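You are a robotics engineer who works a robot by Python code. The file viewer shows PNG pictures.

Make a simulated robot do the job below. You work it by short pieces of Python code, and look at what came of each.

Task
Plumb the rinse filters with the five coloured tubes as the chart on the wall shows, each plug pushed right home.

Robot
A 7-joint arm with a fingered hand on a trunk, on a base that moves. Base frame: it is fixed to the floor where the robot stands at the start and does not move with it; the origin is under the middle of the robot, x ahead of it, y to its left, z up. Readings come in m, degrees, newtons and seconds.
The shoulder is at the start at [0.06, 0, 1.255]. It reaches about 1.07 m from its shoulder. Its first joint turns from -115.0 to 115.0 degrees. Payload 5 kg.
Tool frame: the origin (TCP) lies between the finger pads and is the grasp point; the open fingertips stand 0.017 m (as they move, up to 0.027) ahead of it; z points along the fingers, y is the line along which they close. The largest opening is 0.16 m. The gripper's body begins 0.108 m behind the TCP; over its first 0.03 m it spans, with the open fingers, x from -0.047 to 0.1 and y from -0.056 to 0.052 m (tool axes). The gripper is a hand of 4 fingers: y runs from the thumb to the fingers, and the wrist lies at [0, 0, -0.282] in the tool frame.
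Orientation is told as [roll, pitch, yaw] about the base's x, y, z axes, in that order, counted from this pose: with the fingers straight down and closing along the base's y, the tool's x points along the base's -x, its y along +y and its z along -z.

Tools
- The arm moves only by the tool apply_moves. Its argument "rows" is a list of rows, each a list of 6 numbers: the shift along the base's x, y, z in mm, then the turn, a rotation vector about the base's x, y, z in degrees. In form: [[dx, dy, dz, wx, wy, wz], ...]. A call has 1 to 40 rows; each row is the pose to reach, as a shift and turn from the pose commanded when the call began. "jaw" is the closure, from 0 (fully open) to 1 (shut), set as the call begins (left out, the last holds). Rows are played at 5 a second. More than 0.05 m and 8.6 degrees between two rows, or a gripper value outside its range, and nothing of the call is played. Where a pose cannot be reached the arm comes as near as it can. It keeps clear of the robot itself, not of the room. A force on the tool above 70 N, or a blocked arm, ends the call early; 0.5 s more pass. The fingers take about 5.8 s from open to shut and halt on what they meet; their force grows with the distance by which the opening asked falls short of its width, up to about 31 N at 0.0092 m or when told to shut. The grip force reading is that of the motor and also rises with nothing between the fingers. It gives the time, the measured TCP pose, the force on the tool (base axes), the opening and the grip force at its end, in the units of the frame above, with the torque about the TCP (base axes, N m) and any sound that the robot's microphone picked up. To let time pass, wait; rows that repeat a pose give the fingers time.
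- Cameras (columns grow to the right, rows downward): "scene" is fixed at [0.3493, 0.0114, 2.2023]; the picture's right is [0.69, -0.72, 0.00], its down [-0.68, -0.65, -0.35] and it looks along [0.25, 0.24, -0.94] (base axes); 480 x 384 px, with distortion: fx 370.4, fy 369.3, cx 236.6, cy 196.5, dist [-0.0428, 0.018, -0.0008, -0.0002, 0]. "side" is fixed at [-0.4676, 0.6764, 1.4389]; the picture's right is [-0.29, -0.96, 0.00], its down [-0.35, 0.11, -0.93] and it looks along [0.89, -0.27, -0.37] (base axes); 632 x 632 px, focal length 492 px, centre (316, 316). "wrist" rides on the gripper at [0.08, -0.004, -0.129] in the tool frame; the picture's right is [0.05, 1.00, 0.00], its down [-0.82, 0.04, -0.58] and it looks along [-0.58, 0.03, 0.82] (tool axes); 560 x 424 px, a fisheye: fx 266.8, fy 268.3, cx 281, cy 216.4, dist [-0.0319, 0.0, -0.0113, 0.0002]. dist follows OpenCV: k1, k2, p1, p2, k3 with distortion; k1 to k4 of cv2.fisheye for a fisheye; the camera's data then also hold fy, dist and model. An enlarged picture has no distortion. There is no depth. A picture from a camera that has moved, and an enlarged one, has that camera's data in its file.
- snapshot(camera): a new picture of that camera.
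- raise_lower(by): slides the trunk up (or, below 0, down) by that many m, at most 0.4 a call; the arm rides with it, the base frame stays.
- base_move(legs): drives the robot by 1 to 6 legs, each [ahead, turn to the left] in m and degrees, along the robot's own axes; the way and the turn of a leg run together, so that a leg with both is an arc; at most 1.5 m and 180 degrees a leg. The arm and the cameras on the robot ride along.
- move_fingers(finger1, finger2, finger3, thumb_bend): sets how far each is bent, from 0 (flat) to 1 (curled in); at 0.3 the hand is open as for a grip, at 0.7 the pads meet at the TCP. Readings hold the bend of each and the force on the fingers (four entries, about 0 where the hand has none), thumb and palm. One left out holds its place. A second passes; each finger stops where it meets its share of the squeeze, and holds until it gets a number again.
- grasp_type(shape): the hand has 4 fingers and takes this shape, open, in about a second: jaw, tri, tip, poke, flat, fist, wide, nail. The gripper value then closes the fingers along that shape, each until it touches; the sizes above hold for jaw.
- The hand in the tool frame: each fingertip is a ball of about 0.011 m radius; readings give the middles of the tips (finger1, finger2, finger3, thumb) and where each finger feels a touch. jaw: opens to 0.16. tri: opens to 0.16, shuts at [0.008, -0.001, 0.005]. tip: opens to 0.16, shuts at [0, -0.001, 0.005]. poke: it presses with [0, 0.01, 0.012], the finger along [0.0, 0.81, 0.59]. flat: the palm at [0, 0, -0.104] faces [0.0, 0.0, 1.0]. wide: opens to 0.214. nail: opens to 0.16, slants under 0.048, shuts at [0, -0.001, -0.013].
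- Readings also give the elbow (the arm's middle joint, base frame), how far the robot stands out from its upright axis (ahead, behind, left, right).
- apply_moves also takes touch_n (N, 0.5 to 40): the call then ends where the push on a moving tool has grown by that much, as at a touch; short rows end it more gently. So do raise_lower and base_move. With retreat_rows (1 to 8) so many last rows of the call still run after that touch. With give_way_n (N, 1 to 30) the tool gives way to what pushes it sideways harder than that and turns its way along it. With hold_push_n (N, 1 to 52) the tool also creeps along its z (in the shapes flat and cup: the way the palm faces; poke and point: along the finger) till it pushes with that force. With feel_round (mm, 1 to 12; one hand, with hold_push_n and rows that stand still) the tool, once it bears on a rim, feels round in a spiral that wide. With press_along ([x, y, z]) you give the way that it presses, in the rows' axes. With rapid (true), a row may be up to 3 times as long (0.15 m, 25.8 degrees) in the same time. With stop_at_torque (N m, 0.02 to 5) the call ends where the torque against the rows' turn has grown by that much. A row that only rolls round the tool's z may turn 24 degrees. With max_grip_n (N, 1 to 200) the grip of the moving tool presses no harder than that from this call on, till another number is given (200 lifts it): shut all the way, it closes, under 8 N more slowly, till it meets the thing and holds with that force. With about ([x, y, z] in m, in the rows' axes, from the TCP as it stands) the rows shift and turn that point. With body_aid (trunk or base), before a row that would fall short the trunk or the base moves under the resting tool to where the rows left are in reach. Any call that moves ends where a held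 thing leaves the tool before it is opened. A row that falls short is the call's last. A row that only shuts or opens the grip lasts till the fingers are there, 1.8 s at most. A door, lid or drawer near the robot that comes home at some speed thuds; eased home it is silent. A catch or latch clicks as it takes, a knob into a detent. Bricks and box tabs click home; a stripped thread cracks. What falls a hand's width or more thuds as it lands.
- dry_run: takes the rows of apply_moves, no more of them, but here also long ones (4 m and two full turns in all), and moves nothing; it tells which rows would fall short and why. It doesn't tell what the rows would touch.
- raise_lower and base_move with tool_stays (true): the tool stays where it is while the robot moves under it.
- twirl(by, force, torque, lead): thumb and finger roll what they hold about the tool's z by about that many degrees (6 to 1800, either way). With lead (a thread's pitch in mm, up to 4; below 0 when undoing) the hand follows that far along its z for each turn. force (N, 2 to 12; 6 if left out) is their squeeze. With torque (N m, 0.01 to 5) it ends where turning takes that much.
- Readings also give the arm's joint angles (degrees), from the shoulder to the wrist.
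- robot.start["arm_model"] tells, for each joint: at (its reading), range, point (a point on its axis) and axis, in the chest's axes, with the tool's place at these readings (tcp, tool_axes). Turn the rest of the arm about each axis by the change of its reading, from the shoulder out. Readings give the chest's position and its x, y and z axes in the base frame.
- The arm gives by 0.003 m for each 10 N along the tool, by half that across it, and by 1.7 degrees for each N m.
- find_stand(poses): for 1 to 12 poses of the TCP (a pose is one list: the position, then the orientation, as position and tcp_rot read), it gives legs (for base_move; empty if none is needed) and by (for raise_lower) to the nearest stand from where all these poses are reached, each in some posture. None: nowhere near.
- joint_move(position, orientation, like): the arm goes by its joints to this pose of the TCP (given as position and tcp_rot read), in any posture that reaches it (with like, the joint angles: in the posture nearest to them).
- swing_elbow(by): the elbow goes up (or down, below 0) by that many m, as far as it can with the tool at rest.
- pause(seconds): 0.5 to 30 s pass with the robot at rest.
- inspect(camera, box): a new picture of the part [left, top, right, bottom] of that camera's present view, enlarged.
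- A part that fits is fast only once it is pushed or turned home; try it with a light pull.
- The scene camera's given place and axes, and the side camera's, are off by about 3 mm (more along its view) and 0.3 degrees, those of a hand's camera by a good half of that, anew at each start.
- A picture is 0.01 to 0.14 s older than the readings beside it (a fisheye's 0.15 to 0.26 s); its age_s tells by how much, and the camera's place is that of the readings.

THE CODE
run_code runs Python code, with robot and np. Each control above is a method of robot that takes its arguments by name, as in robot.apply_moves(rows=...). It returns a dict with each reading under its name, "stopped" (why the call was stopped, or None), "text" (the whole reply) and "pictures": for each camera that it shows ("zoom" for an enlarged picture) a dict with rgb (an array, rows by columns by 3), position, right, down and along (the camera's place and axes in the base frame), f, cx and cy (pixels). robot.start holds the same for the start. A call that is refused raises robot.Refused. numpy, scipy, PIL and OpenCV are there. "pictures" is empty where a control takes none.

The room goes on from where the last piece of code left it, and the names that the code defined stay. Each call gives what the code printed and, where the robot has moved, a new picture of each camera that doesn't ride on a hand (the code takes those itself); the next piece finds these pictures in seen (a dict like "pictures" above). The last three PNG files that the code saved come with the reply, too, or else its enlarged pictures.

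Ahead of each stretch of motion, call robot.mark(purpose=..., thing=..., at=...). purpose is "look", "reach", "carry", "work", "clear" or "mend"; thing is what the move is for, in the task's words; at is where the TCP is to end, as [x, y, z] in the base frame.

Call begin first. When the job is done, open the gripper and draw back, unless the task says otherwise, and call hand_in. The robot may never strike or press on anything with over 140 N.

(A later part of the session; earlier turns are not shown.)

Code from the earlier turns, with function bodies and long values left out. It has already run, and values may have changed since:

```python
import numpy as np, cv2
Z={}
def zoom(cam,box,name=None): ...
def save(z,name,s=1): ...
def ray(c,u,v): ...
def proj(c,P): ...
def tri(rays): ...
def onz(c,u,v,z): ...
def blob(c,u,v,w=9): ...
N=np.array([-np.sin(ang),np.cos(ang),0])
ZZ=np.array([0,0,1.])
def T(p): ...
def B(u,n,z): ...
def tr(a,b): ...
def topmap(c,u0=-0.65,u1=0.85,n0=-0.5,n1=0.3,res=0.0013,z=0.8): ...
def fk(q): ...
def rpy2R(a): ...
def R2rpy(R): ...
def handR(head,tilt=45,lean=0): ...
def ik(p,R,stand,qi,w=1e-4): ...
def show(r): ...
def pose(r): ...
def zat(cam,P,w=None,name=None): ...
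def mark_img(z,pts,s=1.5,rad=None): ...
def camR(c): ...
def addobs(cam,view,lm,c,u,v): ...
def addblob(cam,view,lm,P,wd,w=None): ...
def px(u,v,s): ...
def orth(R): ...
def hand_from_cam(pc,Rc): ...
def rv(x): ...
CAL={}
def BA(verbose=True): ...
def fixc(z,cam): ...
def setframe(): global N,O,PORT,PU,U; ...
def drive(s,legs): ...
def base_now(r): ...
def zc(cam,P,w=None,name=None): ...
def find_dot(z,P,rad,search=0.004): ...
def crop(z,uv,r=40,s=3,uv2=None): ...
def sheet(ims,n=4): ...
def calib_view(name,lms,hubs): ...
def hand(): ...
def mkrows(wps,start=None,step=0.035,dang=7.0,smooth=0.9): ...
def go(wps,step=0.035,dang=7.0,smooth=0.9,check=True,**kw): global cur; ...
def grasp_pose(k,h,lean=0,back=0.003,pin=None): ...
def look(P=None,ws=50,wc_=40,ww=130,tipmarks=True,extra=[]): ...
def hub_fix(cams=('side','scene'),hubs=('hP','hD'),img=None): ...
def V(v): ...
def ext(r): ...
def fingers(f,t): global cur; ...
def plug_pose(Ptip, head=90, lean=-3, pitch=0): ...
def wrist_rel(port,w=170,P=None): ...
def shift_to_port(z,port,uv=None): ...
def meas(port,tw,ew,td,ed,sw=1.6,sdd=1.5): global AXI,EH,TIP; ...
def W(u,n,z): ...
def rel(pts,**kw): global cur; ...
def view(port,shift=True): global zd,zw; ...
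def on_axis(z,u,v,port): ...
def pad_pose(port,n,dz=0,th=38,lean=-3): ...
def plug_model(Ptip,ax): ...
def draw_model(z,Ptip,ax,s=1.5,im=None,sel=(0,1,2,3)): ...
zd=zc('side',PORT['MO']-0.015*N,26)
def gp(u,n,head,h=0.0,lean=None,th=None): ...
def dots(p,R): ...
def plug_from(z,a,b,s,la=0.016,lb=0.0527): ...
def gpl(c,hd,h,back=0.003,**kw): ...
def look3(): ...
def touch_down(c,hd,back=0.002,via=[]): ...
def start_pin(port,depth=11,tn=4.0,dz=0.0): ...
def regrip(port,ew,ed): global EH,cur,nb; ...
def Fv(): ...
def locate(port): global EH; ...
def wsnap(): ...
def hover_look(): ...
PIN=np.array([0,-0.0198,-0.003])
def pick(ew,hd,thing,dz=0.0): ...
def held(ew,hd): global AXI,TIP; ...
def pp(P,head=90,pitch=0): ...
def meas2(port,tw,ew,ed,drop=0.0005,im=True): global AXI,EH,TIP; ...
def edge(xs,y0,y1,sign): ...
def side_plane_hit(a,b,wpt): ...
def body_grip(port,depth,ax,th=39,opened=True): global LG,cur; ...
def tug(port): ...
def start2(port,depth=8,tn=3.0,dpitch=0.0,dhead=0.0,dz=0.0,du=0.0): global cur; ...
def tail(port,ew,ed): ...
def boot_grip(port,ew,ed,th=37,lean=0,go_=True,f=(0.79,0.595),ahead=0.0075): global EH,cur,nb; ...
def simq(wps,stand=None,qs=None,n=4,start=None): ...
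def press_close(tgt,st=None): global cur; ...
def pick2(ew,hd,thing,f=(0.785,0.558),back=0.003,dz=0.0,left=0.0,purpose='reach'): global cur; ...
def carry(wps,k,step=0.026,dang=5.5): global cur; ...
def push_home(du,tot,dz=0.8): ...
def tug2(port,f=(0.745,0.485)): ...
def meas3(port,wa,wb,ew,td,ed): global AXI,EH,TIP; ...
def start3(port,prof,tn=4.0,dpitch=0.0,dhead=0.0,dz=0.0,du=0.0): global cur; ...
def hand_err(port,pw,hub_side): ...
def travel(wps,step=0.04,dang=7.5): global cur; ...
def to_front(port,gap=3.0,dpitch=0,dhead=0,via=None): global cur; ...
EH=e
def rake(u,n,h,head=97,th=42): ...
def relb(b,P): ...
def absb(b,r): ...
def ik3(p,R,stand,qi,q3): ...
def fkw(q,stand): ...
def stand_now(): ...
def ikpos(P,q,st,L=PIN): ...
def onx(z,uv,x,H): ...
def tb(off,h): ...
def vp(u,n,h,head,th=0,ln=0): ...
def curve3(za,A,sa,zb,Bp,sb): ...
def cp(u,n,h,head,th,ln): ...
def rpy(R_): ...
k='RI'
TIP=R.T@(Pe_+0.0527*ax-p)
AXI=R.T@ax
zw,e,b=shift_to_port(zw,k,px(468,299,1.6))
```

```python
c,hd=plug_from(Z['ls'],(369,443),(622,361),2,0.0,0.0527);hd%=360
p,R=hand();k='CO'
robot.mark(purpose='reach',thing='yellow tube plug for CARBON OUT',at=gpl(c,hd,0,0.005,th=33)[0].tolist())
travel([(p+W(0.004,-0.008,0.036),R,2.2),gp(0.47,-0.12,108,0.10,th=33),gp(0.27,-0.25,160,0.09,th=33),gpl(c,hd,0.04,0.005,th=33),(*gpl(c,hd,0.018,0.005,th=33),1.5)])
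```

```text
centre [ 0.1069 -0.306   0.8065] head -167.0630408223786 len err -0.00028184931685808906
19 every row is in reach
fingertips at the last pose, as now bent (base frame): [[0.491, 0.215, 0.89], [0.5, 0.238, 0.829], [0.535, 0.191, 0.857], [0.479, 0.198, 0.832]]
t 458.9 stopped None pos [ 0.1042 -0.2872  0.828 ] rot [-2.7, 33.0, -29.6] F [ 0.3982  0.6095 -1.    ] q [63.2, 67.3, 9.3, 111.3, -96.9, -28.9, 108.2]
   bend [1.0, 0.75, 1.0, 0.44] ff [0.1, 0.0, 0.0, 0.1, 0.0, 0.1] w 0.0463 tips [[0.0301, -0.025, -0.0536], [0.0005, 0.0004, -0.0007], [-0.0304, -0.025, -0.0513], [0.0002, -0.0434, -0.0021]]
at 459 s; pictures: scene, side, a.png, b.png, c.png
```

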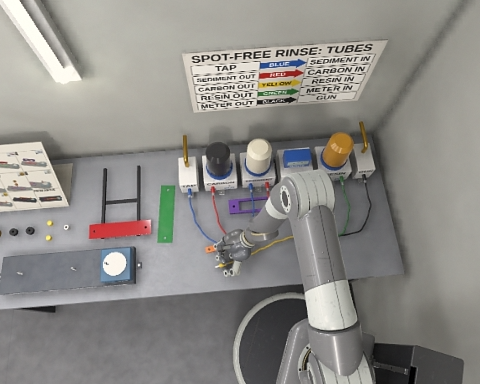

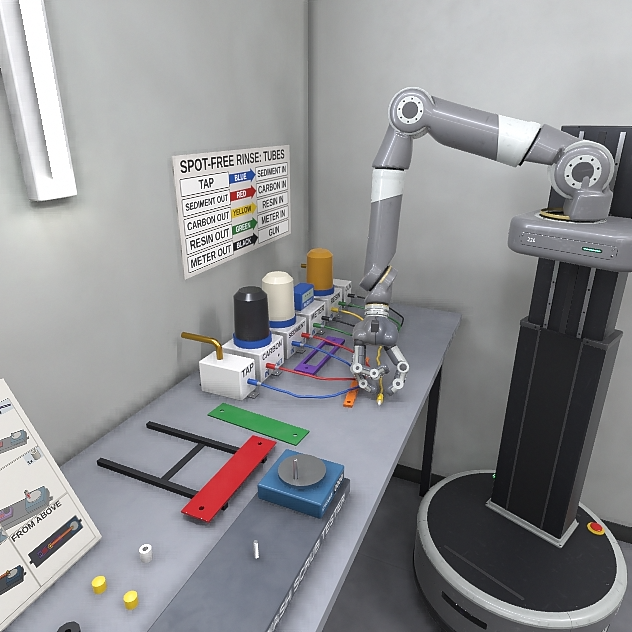

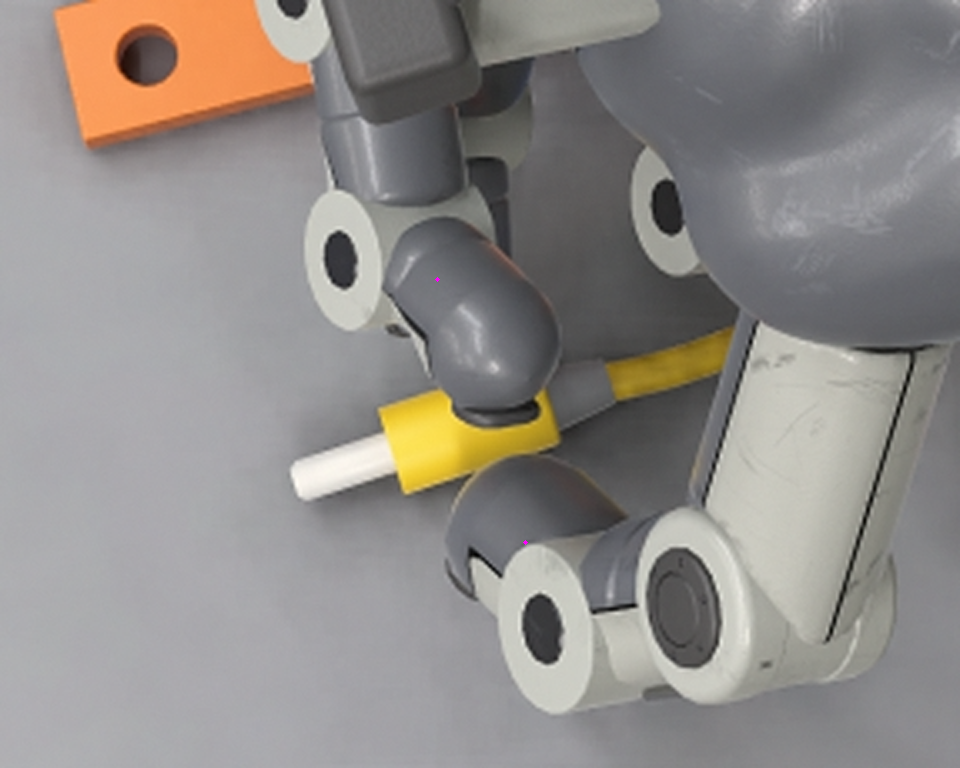

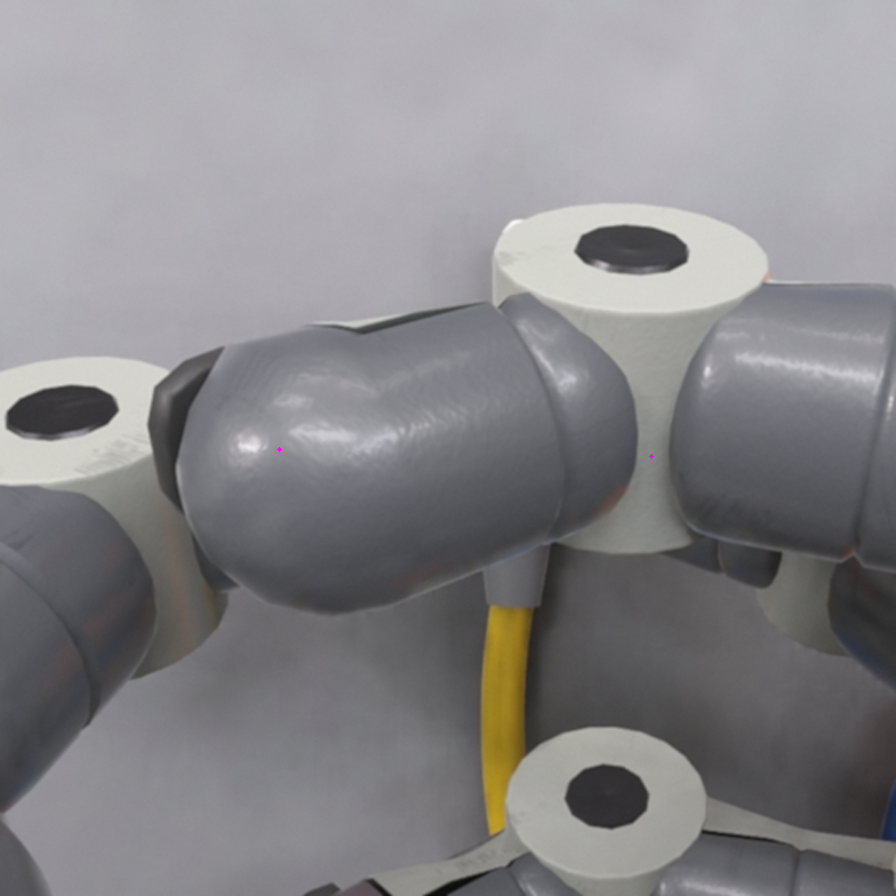

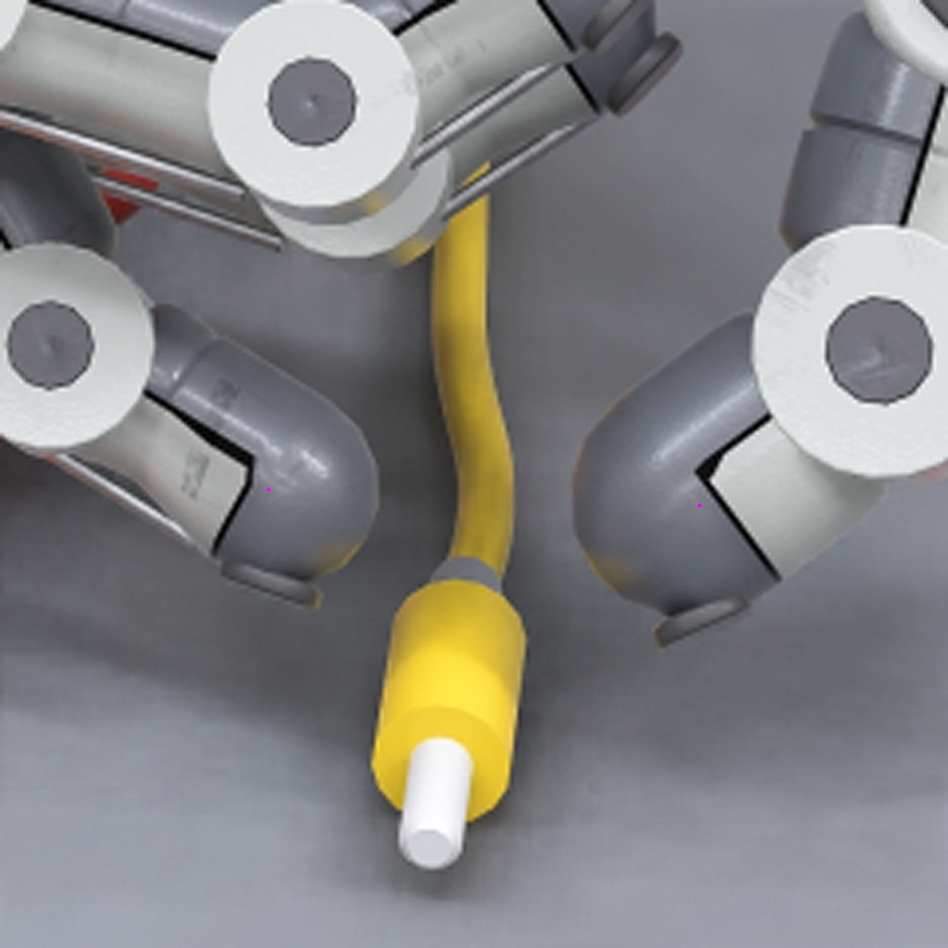

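```python
TH=33
pick2((513,604),hd,'yellow tube plug for CARBON OUT',f=(0.776,0.568),left=0.003,back=0.0058,dz=0.0)
hand();look3()
```

```text
centre by wrist [ 0.106  -0.3077  0.8065]
t 460.5 stopped None pos [ 0.1059 -0.2885  0.811 ] rot [-2.6, 33.1, -29.1] F [-2.2873 -0.2612  8.4   ] q [63.3, 69.8, 9.0, 109.4, -96.5, -29.0, 106.8]
   bend [1.0, 0.75, 1.0, 0.46] ff [0.1, 4.9, 0.0, 0.0, 4.2, 0.0] w 0.0447 tips [[0.0301, -0.025, -0.0536], [0.0003, -0.0006, -0.0018], [-0.0304, -0.025, -0.0513], [-0.0008, -0.0418, -0.0037]]
   ['touch: [-, [-0.0053, -0.0052, 0.0103], -, [-0.0084, -0.0372, 0.0101]]']
t 461.7 stopped None pos [ 0.1084 -0.2883  0.8114] rot [-2.5, 32.9, -29.1] F [ 0.3064 -2.645  10.1   ] q [63.3, 69.7, 9.0, 109.6, -96.4, -28.9, 106.5]
   bend [1.0, 0.75, 1.0, 0.44] ff [0.0, 10.9, 0.0, 0.0, 14.8, 0.1] w 0.0418 tips [[0.0301, -0.025, -0.0536], [0.0004, -0.0004, -0.0016], [-0.0304, -0.025, -0.0513], [-0.001, -0.0267, -0.0052]]
   ['mean force: [-1.45, -2.08, 8.82]', 'touch: [-, [-0.0017, -0.0071, 0.0009], -, [-0.0006, -0.0194, 0.0019]]']
   gf 12.9
at 462 s; pictures: scene, side, a.png, b.png, c.png
```

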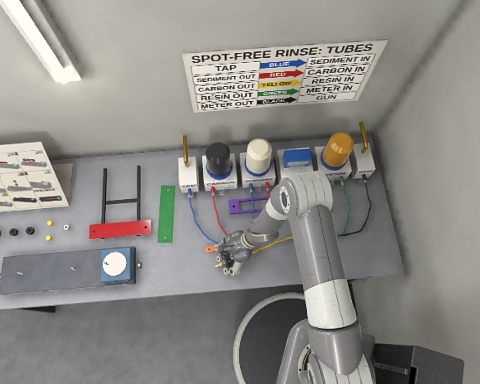

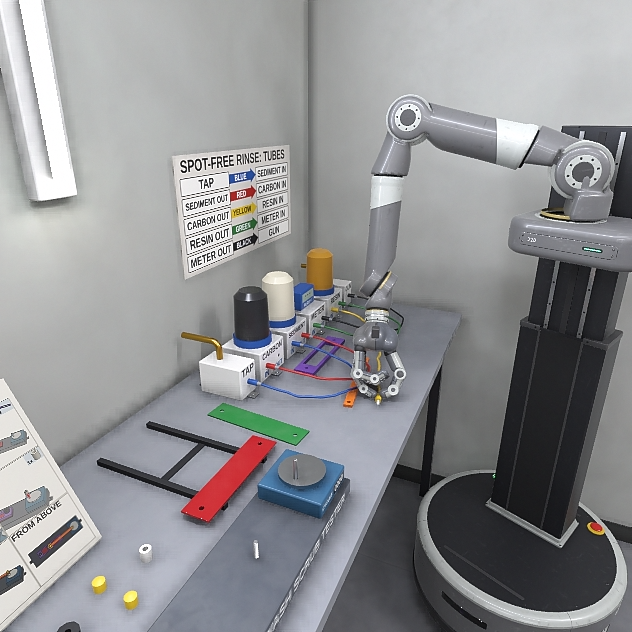

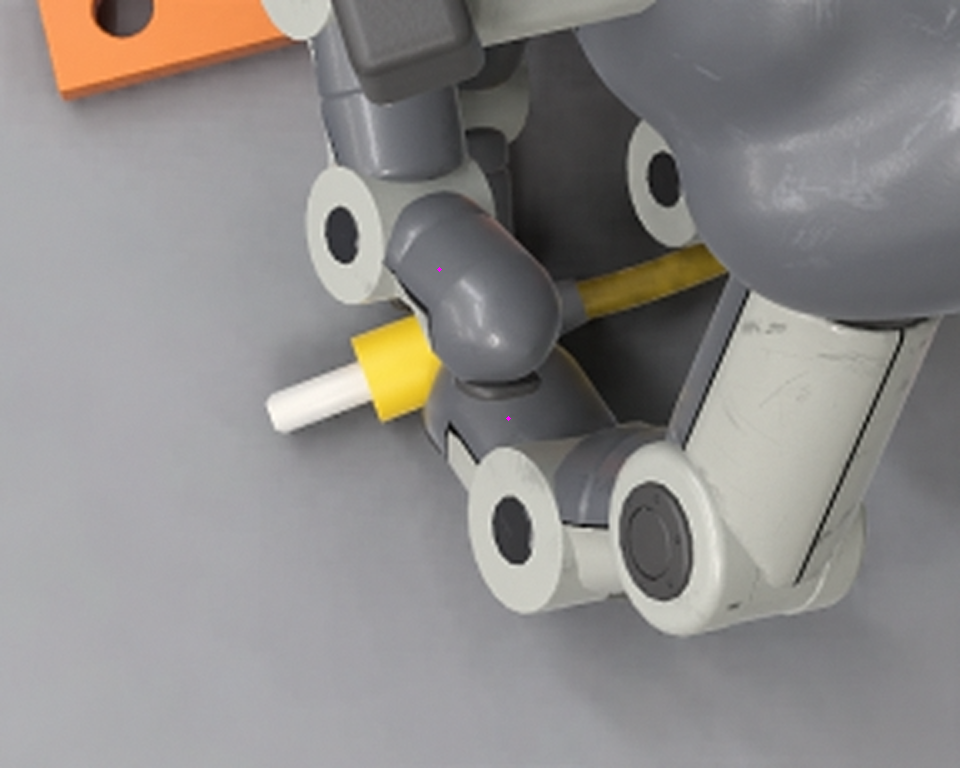

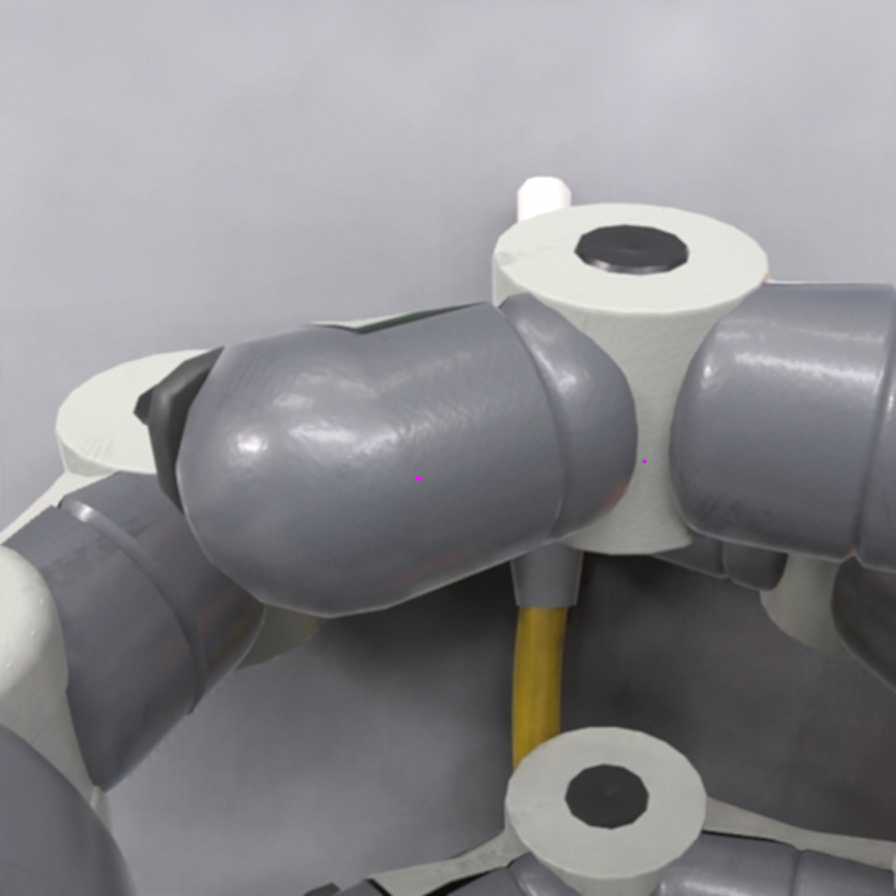

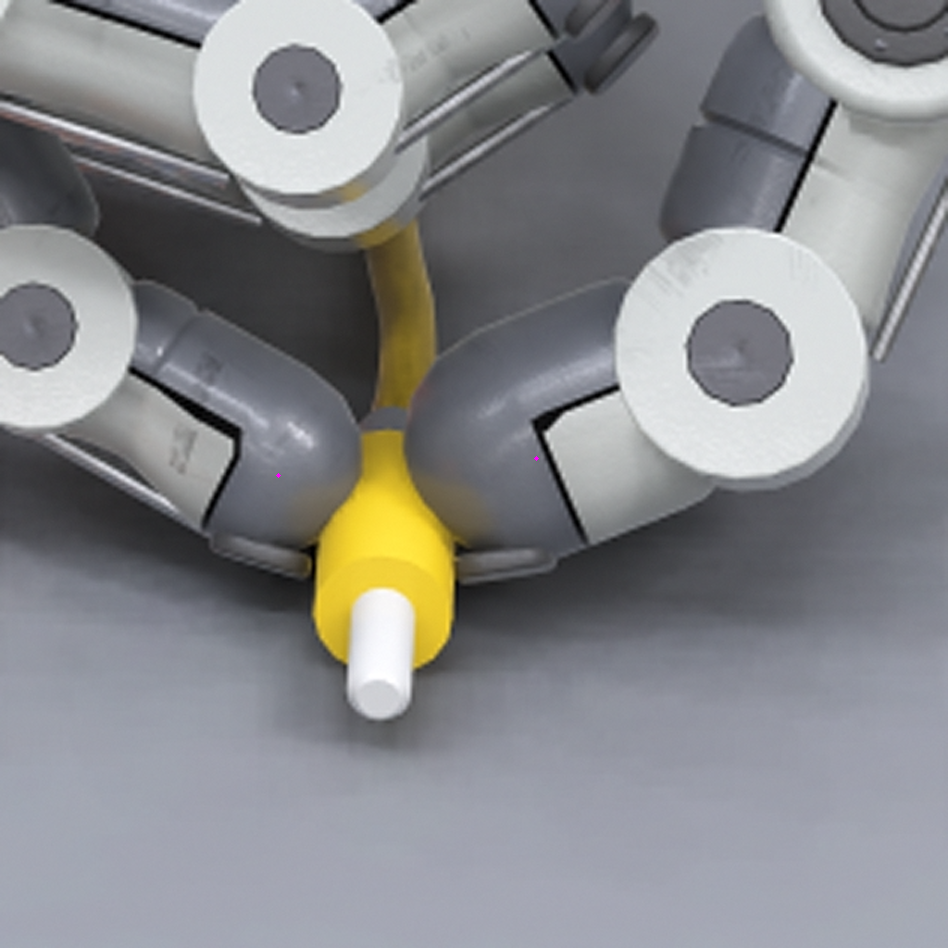

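```python
c,hd=plug_from(Z['lw'],(545,180),(546,604),1.6,0.0,0.0527);hd%=360;held((546,604),hd)
p,R=hand()
robot.mark(purpose='carry',thing='yellow tube plug to CARBON OUT',at=pp(PORT[k]+0.008*N)[0].tolist())
W1=[(p+0.016*ZZ,R,3.5),pp(B(0.080,-0.305,0.87),192,9),pp(B(0.080,-0.265,0.935),187,16)]
rows=mkrows(W1,(p-W(*Fv())*0.0005,R),0.024,5,0.7);d=robot.dry_run(rows=rows)['text'];print(len(rows),d[:60])
if d.startswith('every row'):
    cur=robot.apply_moves(rows=rows);show(cur);ext(cur)
    p,R=hand();save(zc('side',p+R@PIN,40,'ld'),'a',1.5);save(zc('side',B(0.3,-0.22,0.84),130,'alld'),'b',1.5);save(zc('wrist',p+R@PIN,170,'lw'),'c',1.6)
```

```text
centre [ 0.1054 -0.3029  0.8065] head -164.5156825351679 len err -0.0009249780088826862
TIP [ 0.0264 -0.0138  0.0219] AXI [ 0.8372 -0.042   0.5454]
10 every row is in reach
fingertips at the last pose, as now be
t 464.0 stopped None pos [ 0.1119 -0.2478  0.9316] rot [-4.7, 48.7, -39.1] F [ 0.0202  0.2821 -0.6   ] q [76.0, 60.4, 12.9, 113.7, -98.0, -46.2, 119.3]
   bend [1.0, 0.75, 1.0, 0.43] ff [0.1, 8.7, 0.0, 0.1, 9.0, 0.0] w 0.0414 tips [[0.0301, -0.025, -0.0536], [0.0002, 0.0001, -0.0028], [-0.0304, -0.025, -0.0513], [0.0005, -0.0264, -0.0042]]
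   ['touch: [-, [-0.0029, -0.0064, 0.0065], -, [-0.0031, -0.0191, 0.0061]]']
at 464 s; pictures: scene, side, a.png, b.png, c.png
```

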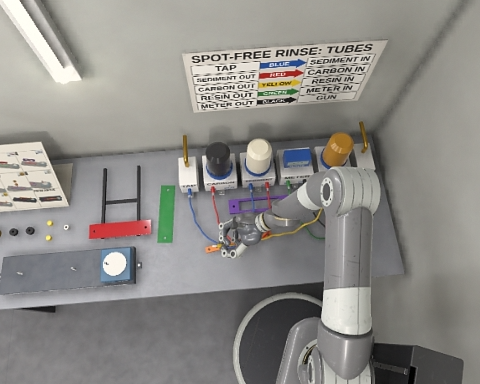

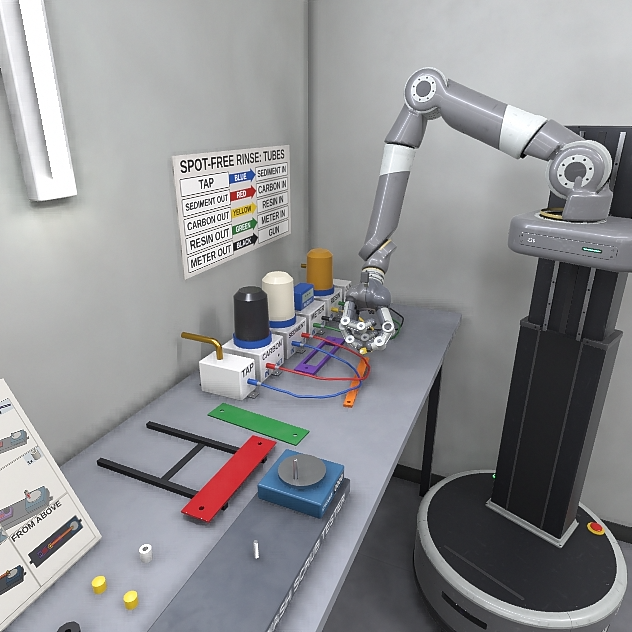

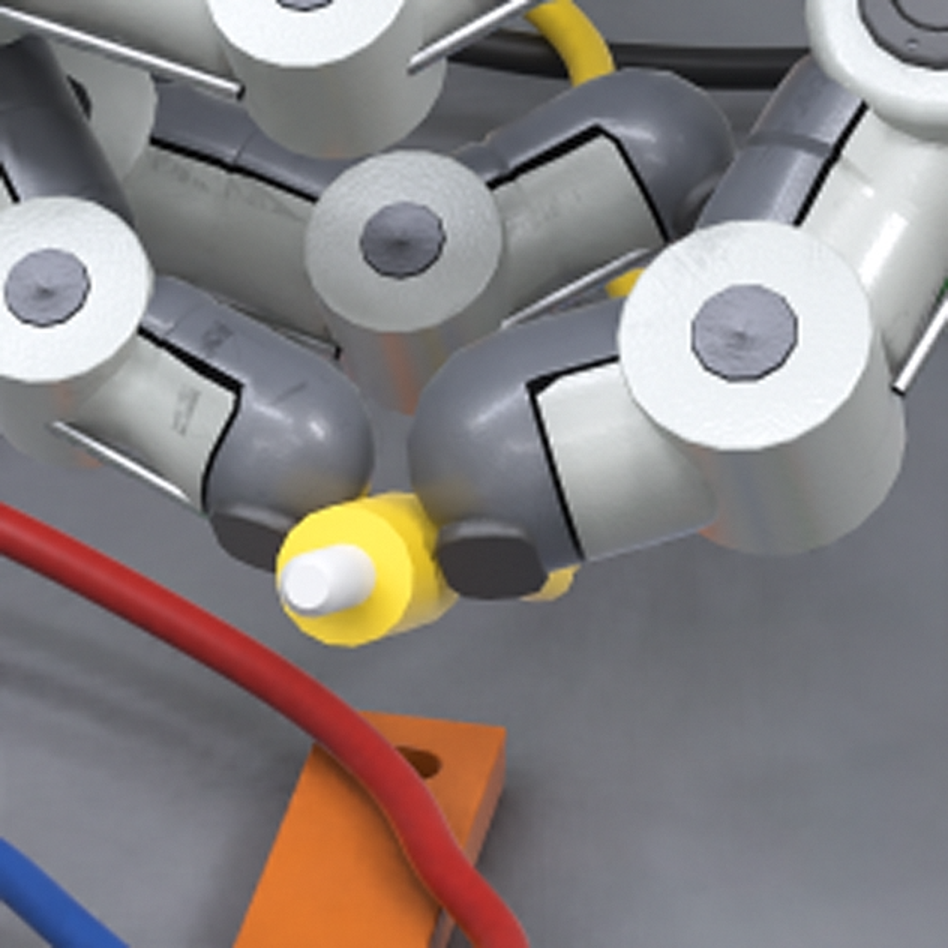

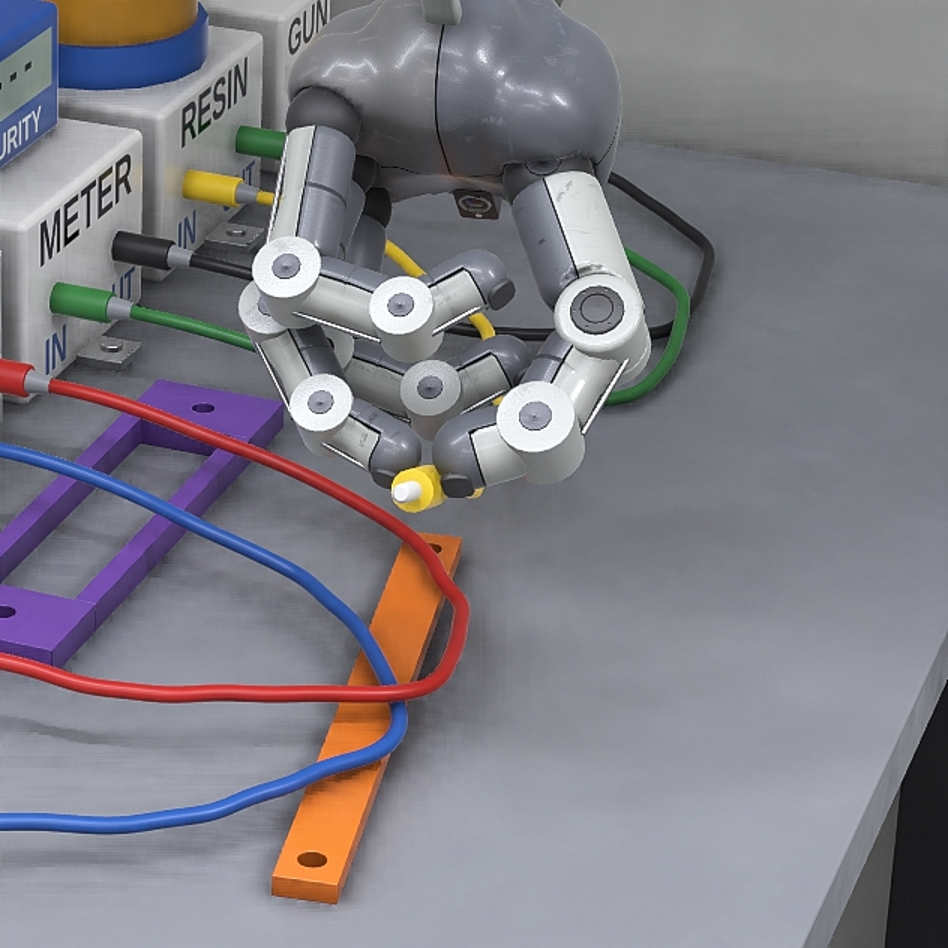

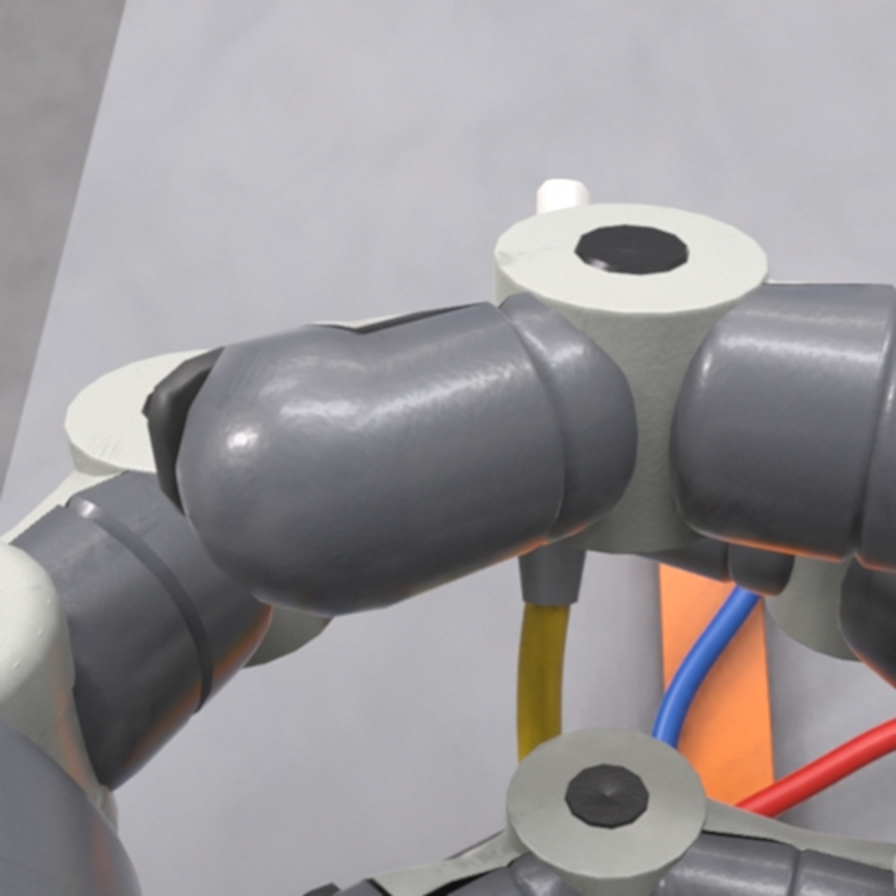

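```python
p,R=Z['lw']['H'];cam=CAL['m'][0]
def along(uv,L,ext_):
    o,d=ray(Z['lw'],*px(*uv,1.6));return cam+(R.T@d)*(np.linalg.norm(L-cam)+ext_)
Tn=along((563,182),TIP,0.0035);En=along((551,601),TIP-0.0527*AXI,0.0035);AXI=(Tn-En)/np.linalg.norm(Tn-En);TIP=En+0.0522*AXI;print(TIP,AXI)
carry([pp(B(0.080,-0.205,0.945),177,16),pp(B(0.097,-0.125,0.935),152,13),pp(B(0.137,-0.062,0.895),115,5),pp(B(0.157,-0.026,0.858),94,1),(*pp(PORT[k]-0.012*N),1.5)],k)
hand();view(k);save(zc('side',B(0.3,-0.15,0.84),130,'alld'),'c',1.5)
```

```text
[ 0.024  -0.0117  0.0248] [ 0.8357 -0.0114  0.549 ]
21 every row is in reach
fingertips at the last pose, as now bent (base frame): [[0.686, 0.389, 0.91], [0.704, 0.376, 0.851], [0.652, 0.353, 0.876], [0.684, 0.392, 0.854]]
t 468.7 stopped None pos [ 0.1684 -0.0449  0.85  ] rot [-3.2, 33.2, -133.3] F [-1.0934 -0.4178 -0.7   ] q [46.7, 65.8, -0.1, 102.1, 32.1, -25.6, 92.2]
   bend [1.0, 0.75, 1.0, 0.44] ff [0.0, 9.3, 0.0, 0.0, 9.4, 0.0] w 0.0417 tips [[0.0301, -0.025, -0.0536], [0.0002, 0.0001, -0.0028], [-0.0304, -0.025, -0.0513], [0.0005, -0.0264, -0.0042]]
   ['touch: [-, [-0.0051, -0.0059, 0.0067], -, [-0.0026, -0.0196, 0.0066]]']
shift [-1.0289  0.738   0.2849]
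shift [-1.0517  0.7032  0.2758]
at 475 s; pictures: scene, side, a.png, b.png, c.png
```

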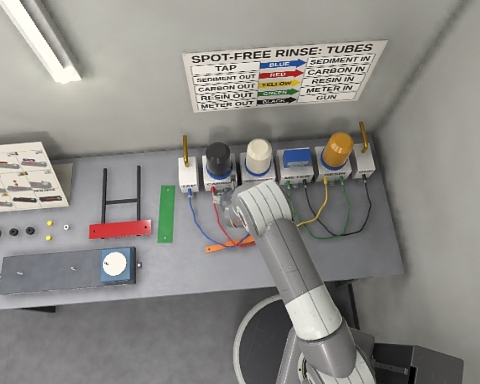

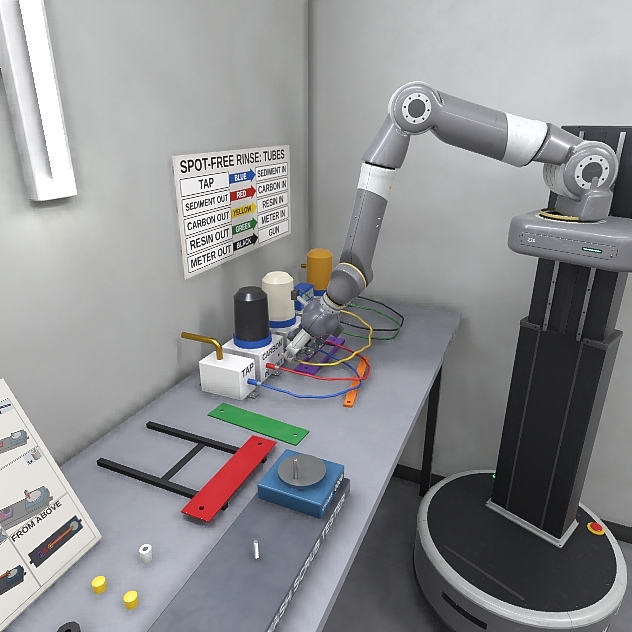

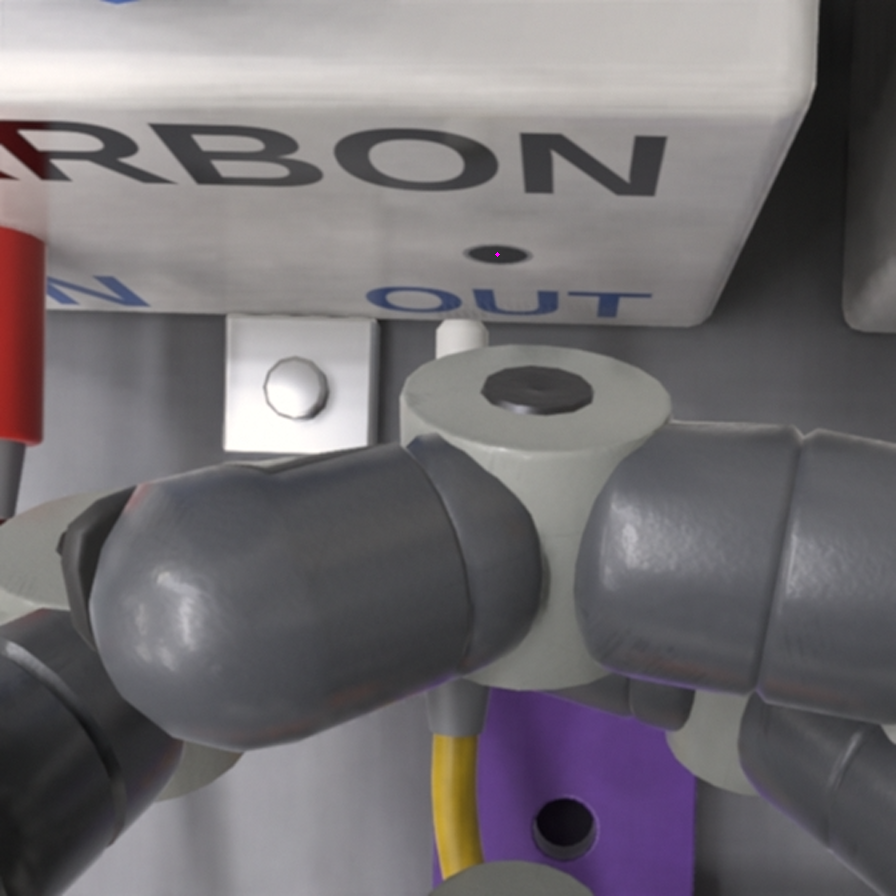

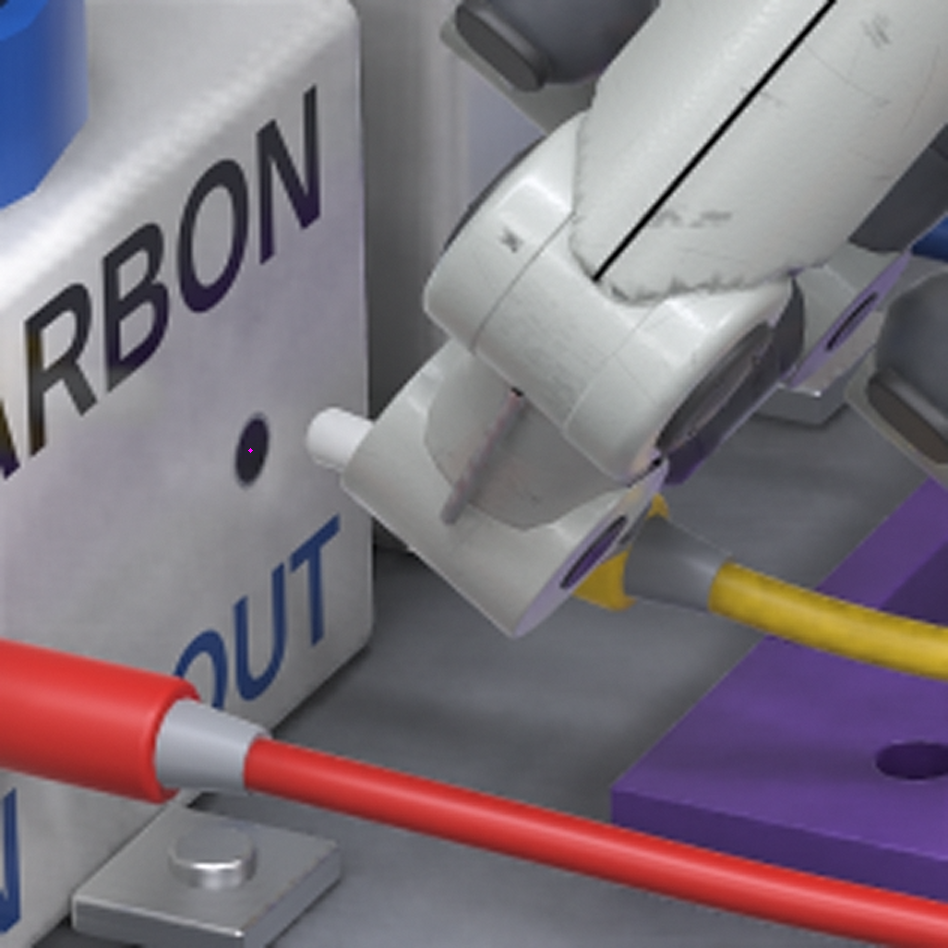

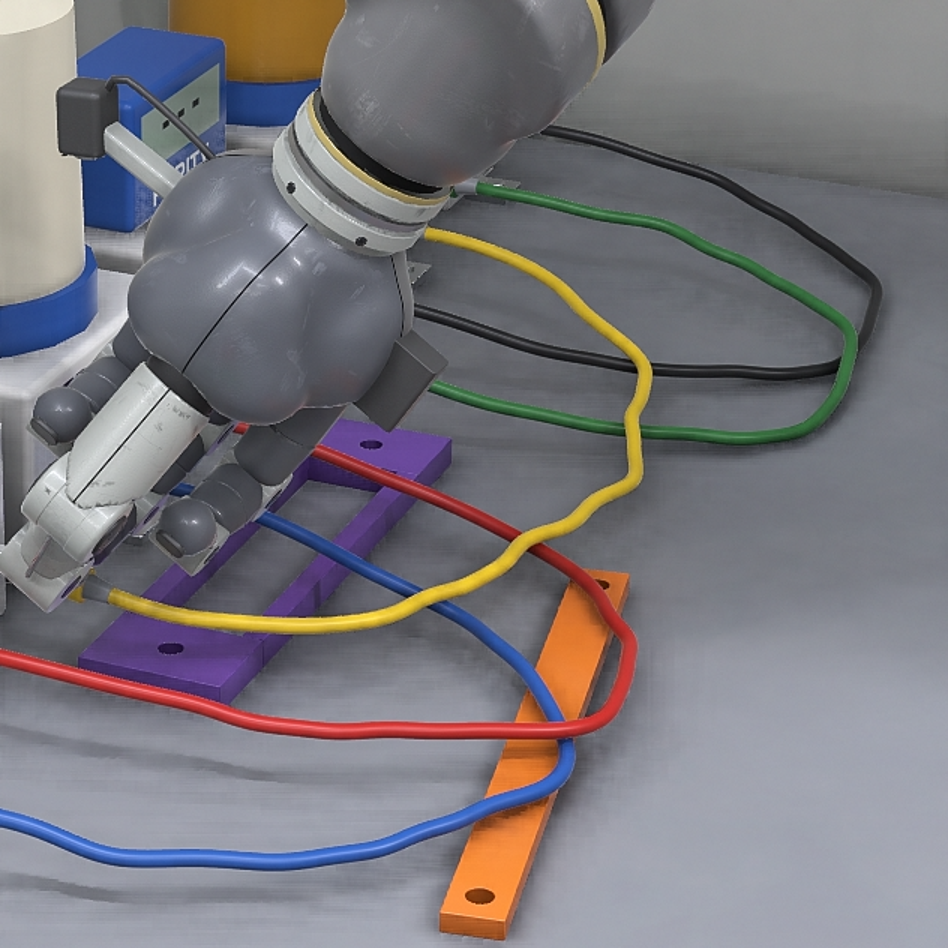

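```python
meas(k,(462,323),(455,733),(312,435),(720,587))
to_front(k,3.2,-8,0)
```

```text
tip-port mm [ -3.8643 -10.2125   5.6284] len 0.05242018611016223 head 89.75071747953582 pitch 9.139327145030897 res 9.253799896302446e-05 0.0003647737619437033
TIP [ 0.0252 -0.0126  0.0226] AXI [ 0.9108 -0.0138  0.4125] theta 24.36562878300769
t 479.6 stopped None pos [ 0.1733 -0.0378  0.8484] rot [-2.8, 25.5, -132.9] F [0.4988 0.0351 0.2   ] q [45.8, 65.4, -3.7, 96.9, 30.3, -9.0, 86.0]
   bend [1.0, 0.76, 1.0, 0.43] ff [0.1, 8.6, 0.1, 0.0, 8.6, 0.0] w 0.0419 tips [[0.0301, -0.025, -0.0536], [0.0002, 0.0001, -0.0028], [-0.0304, -0.025, -0.0513], [0.0006, -0.0274, -0.0056]]
   ['touch: [-, [-0.0047, -0.0066, 0.0066], -, [-0.0039, -0.0208, 0.0083]]']
at 480 s; pictures: scene, side, a.png, b.png
```

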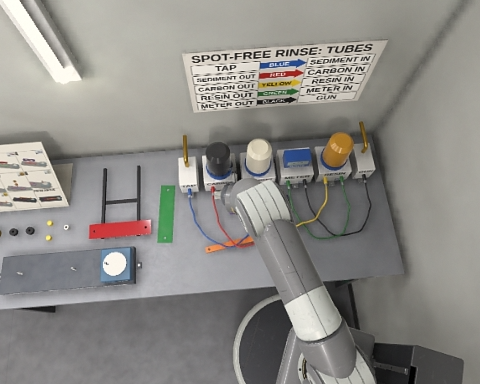

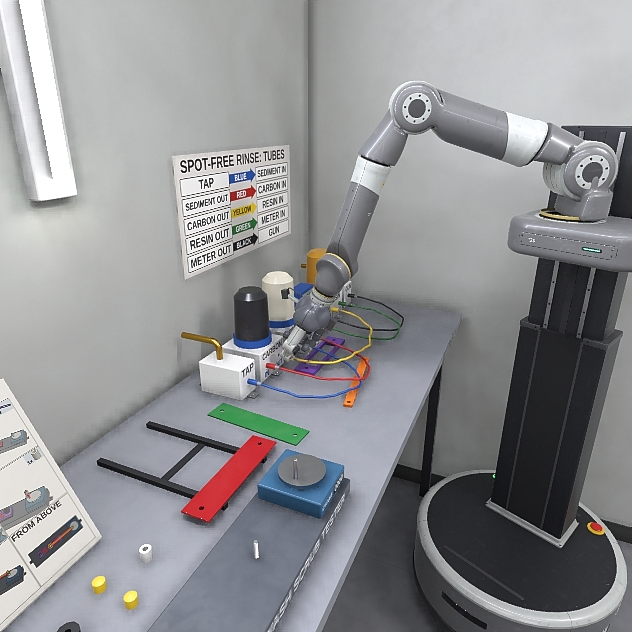

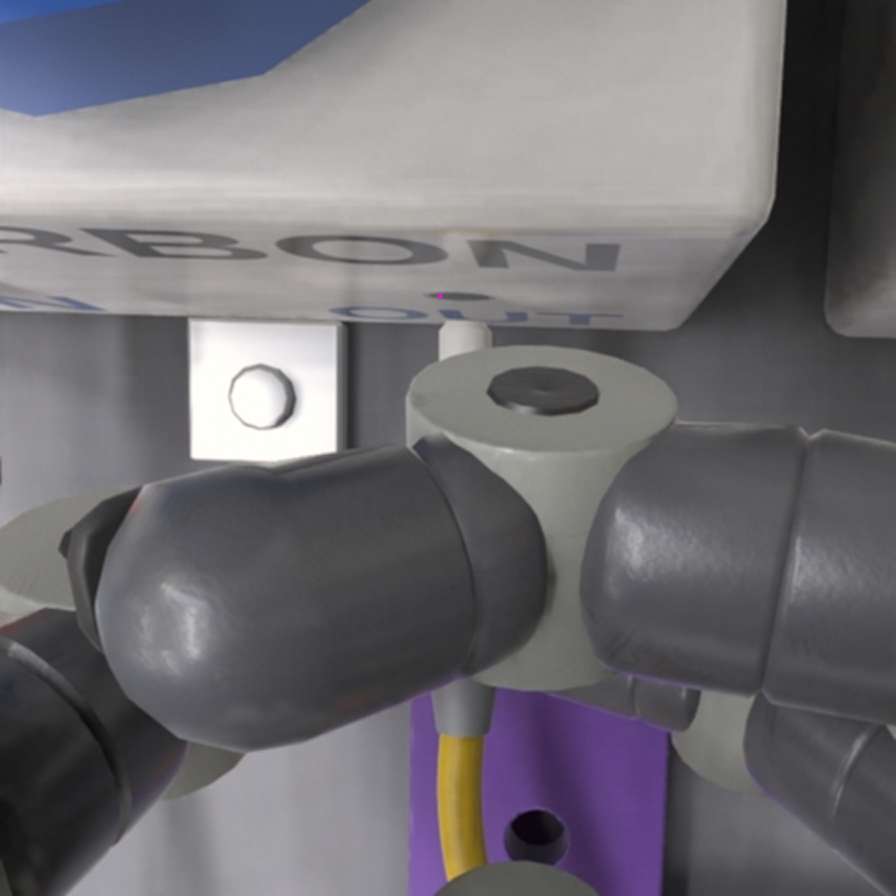

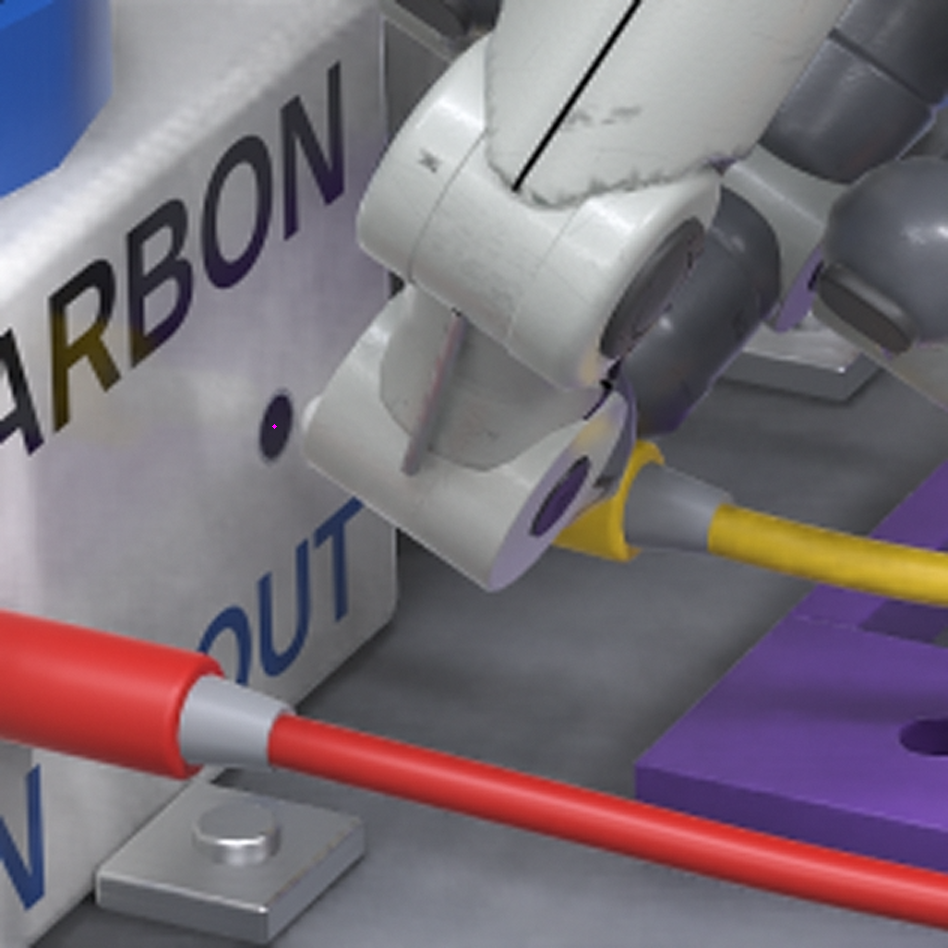

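```python
zw,e,b=shift_to_port(zw,k,px(459,296,1.6));meas(k,(466,323),(462,735),(308,425),(717,529))
p,R=zw['H'];save(draw_model(zd,p+EH+R@TIP,R@AXI,sel=(0,1,2,3)),'b')
z=zc('side',PORT[k]-0.004*N,12);save(z,'a',1.5)
```

```text
tip-port mm [ 1.071  -3.4683  0.326 ] len 0.05224869284256474 head 90.1960503069965 pitch 2.8002705298235635 res 0.00027029900844931205 5.0112190345331054e-05
TIP [ 0.0257 -0.0126  0.0204] AXI [ 0.9214 -0.0197  0.3882] theta 22.845875628612863
at 480 s; pictures: b.png, a.png
```

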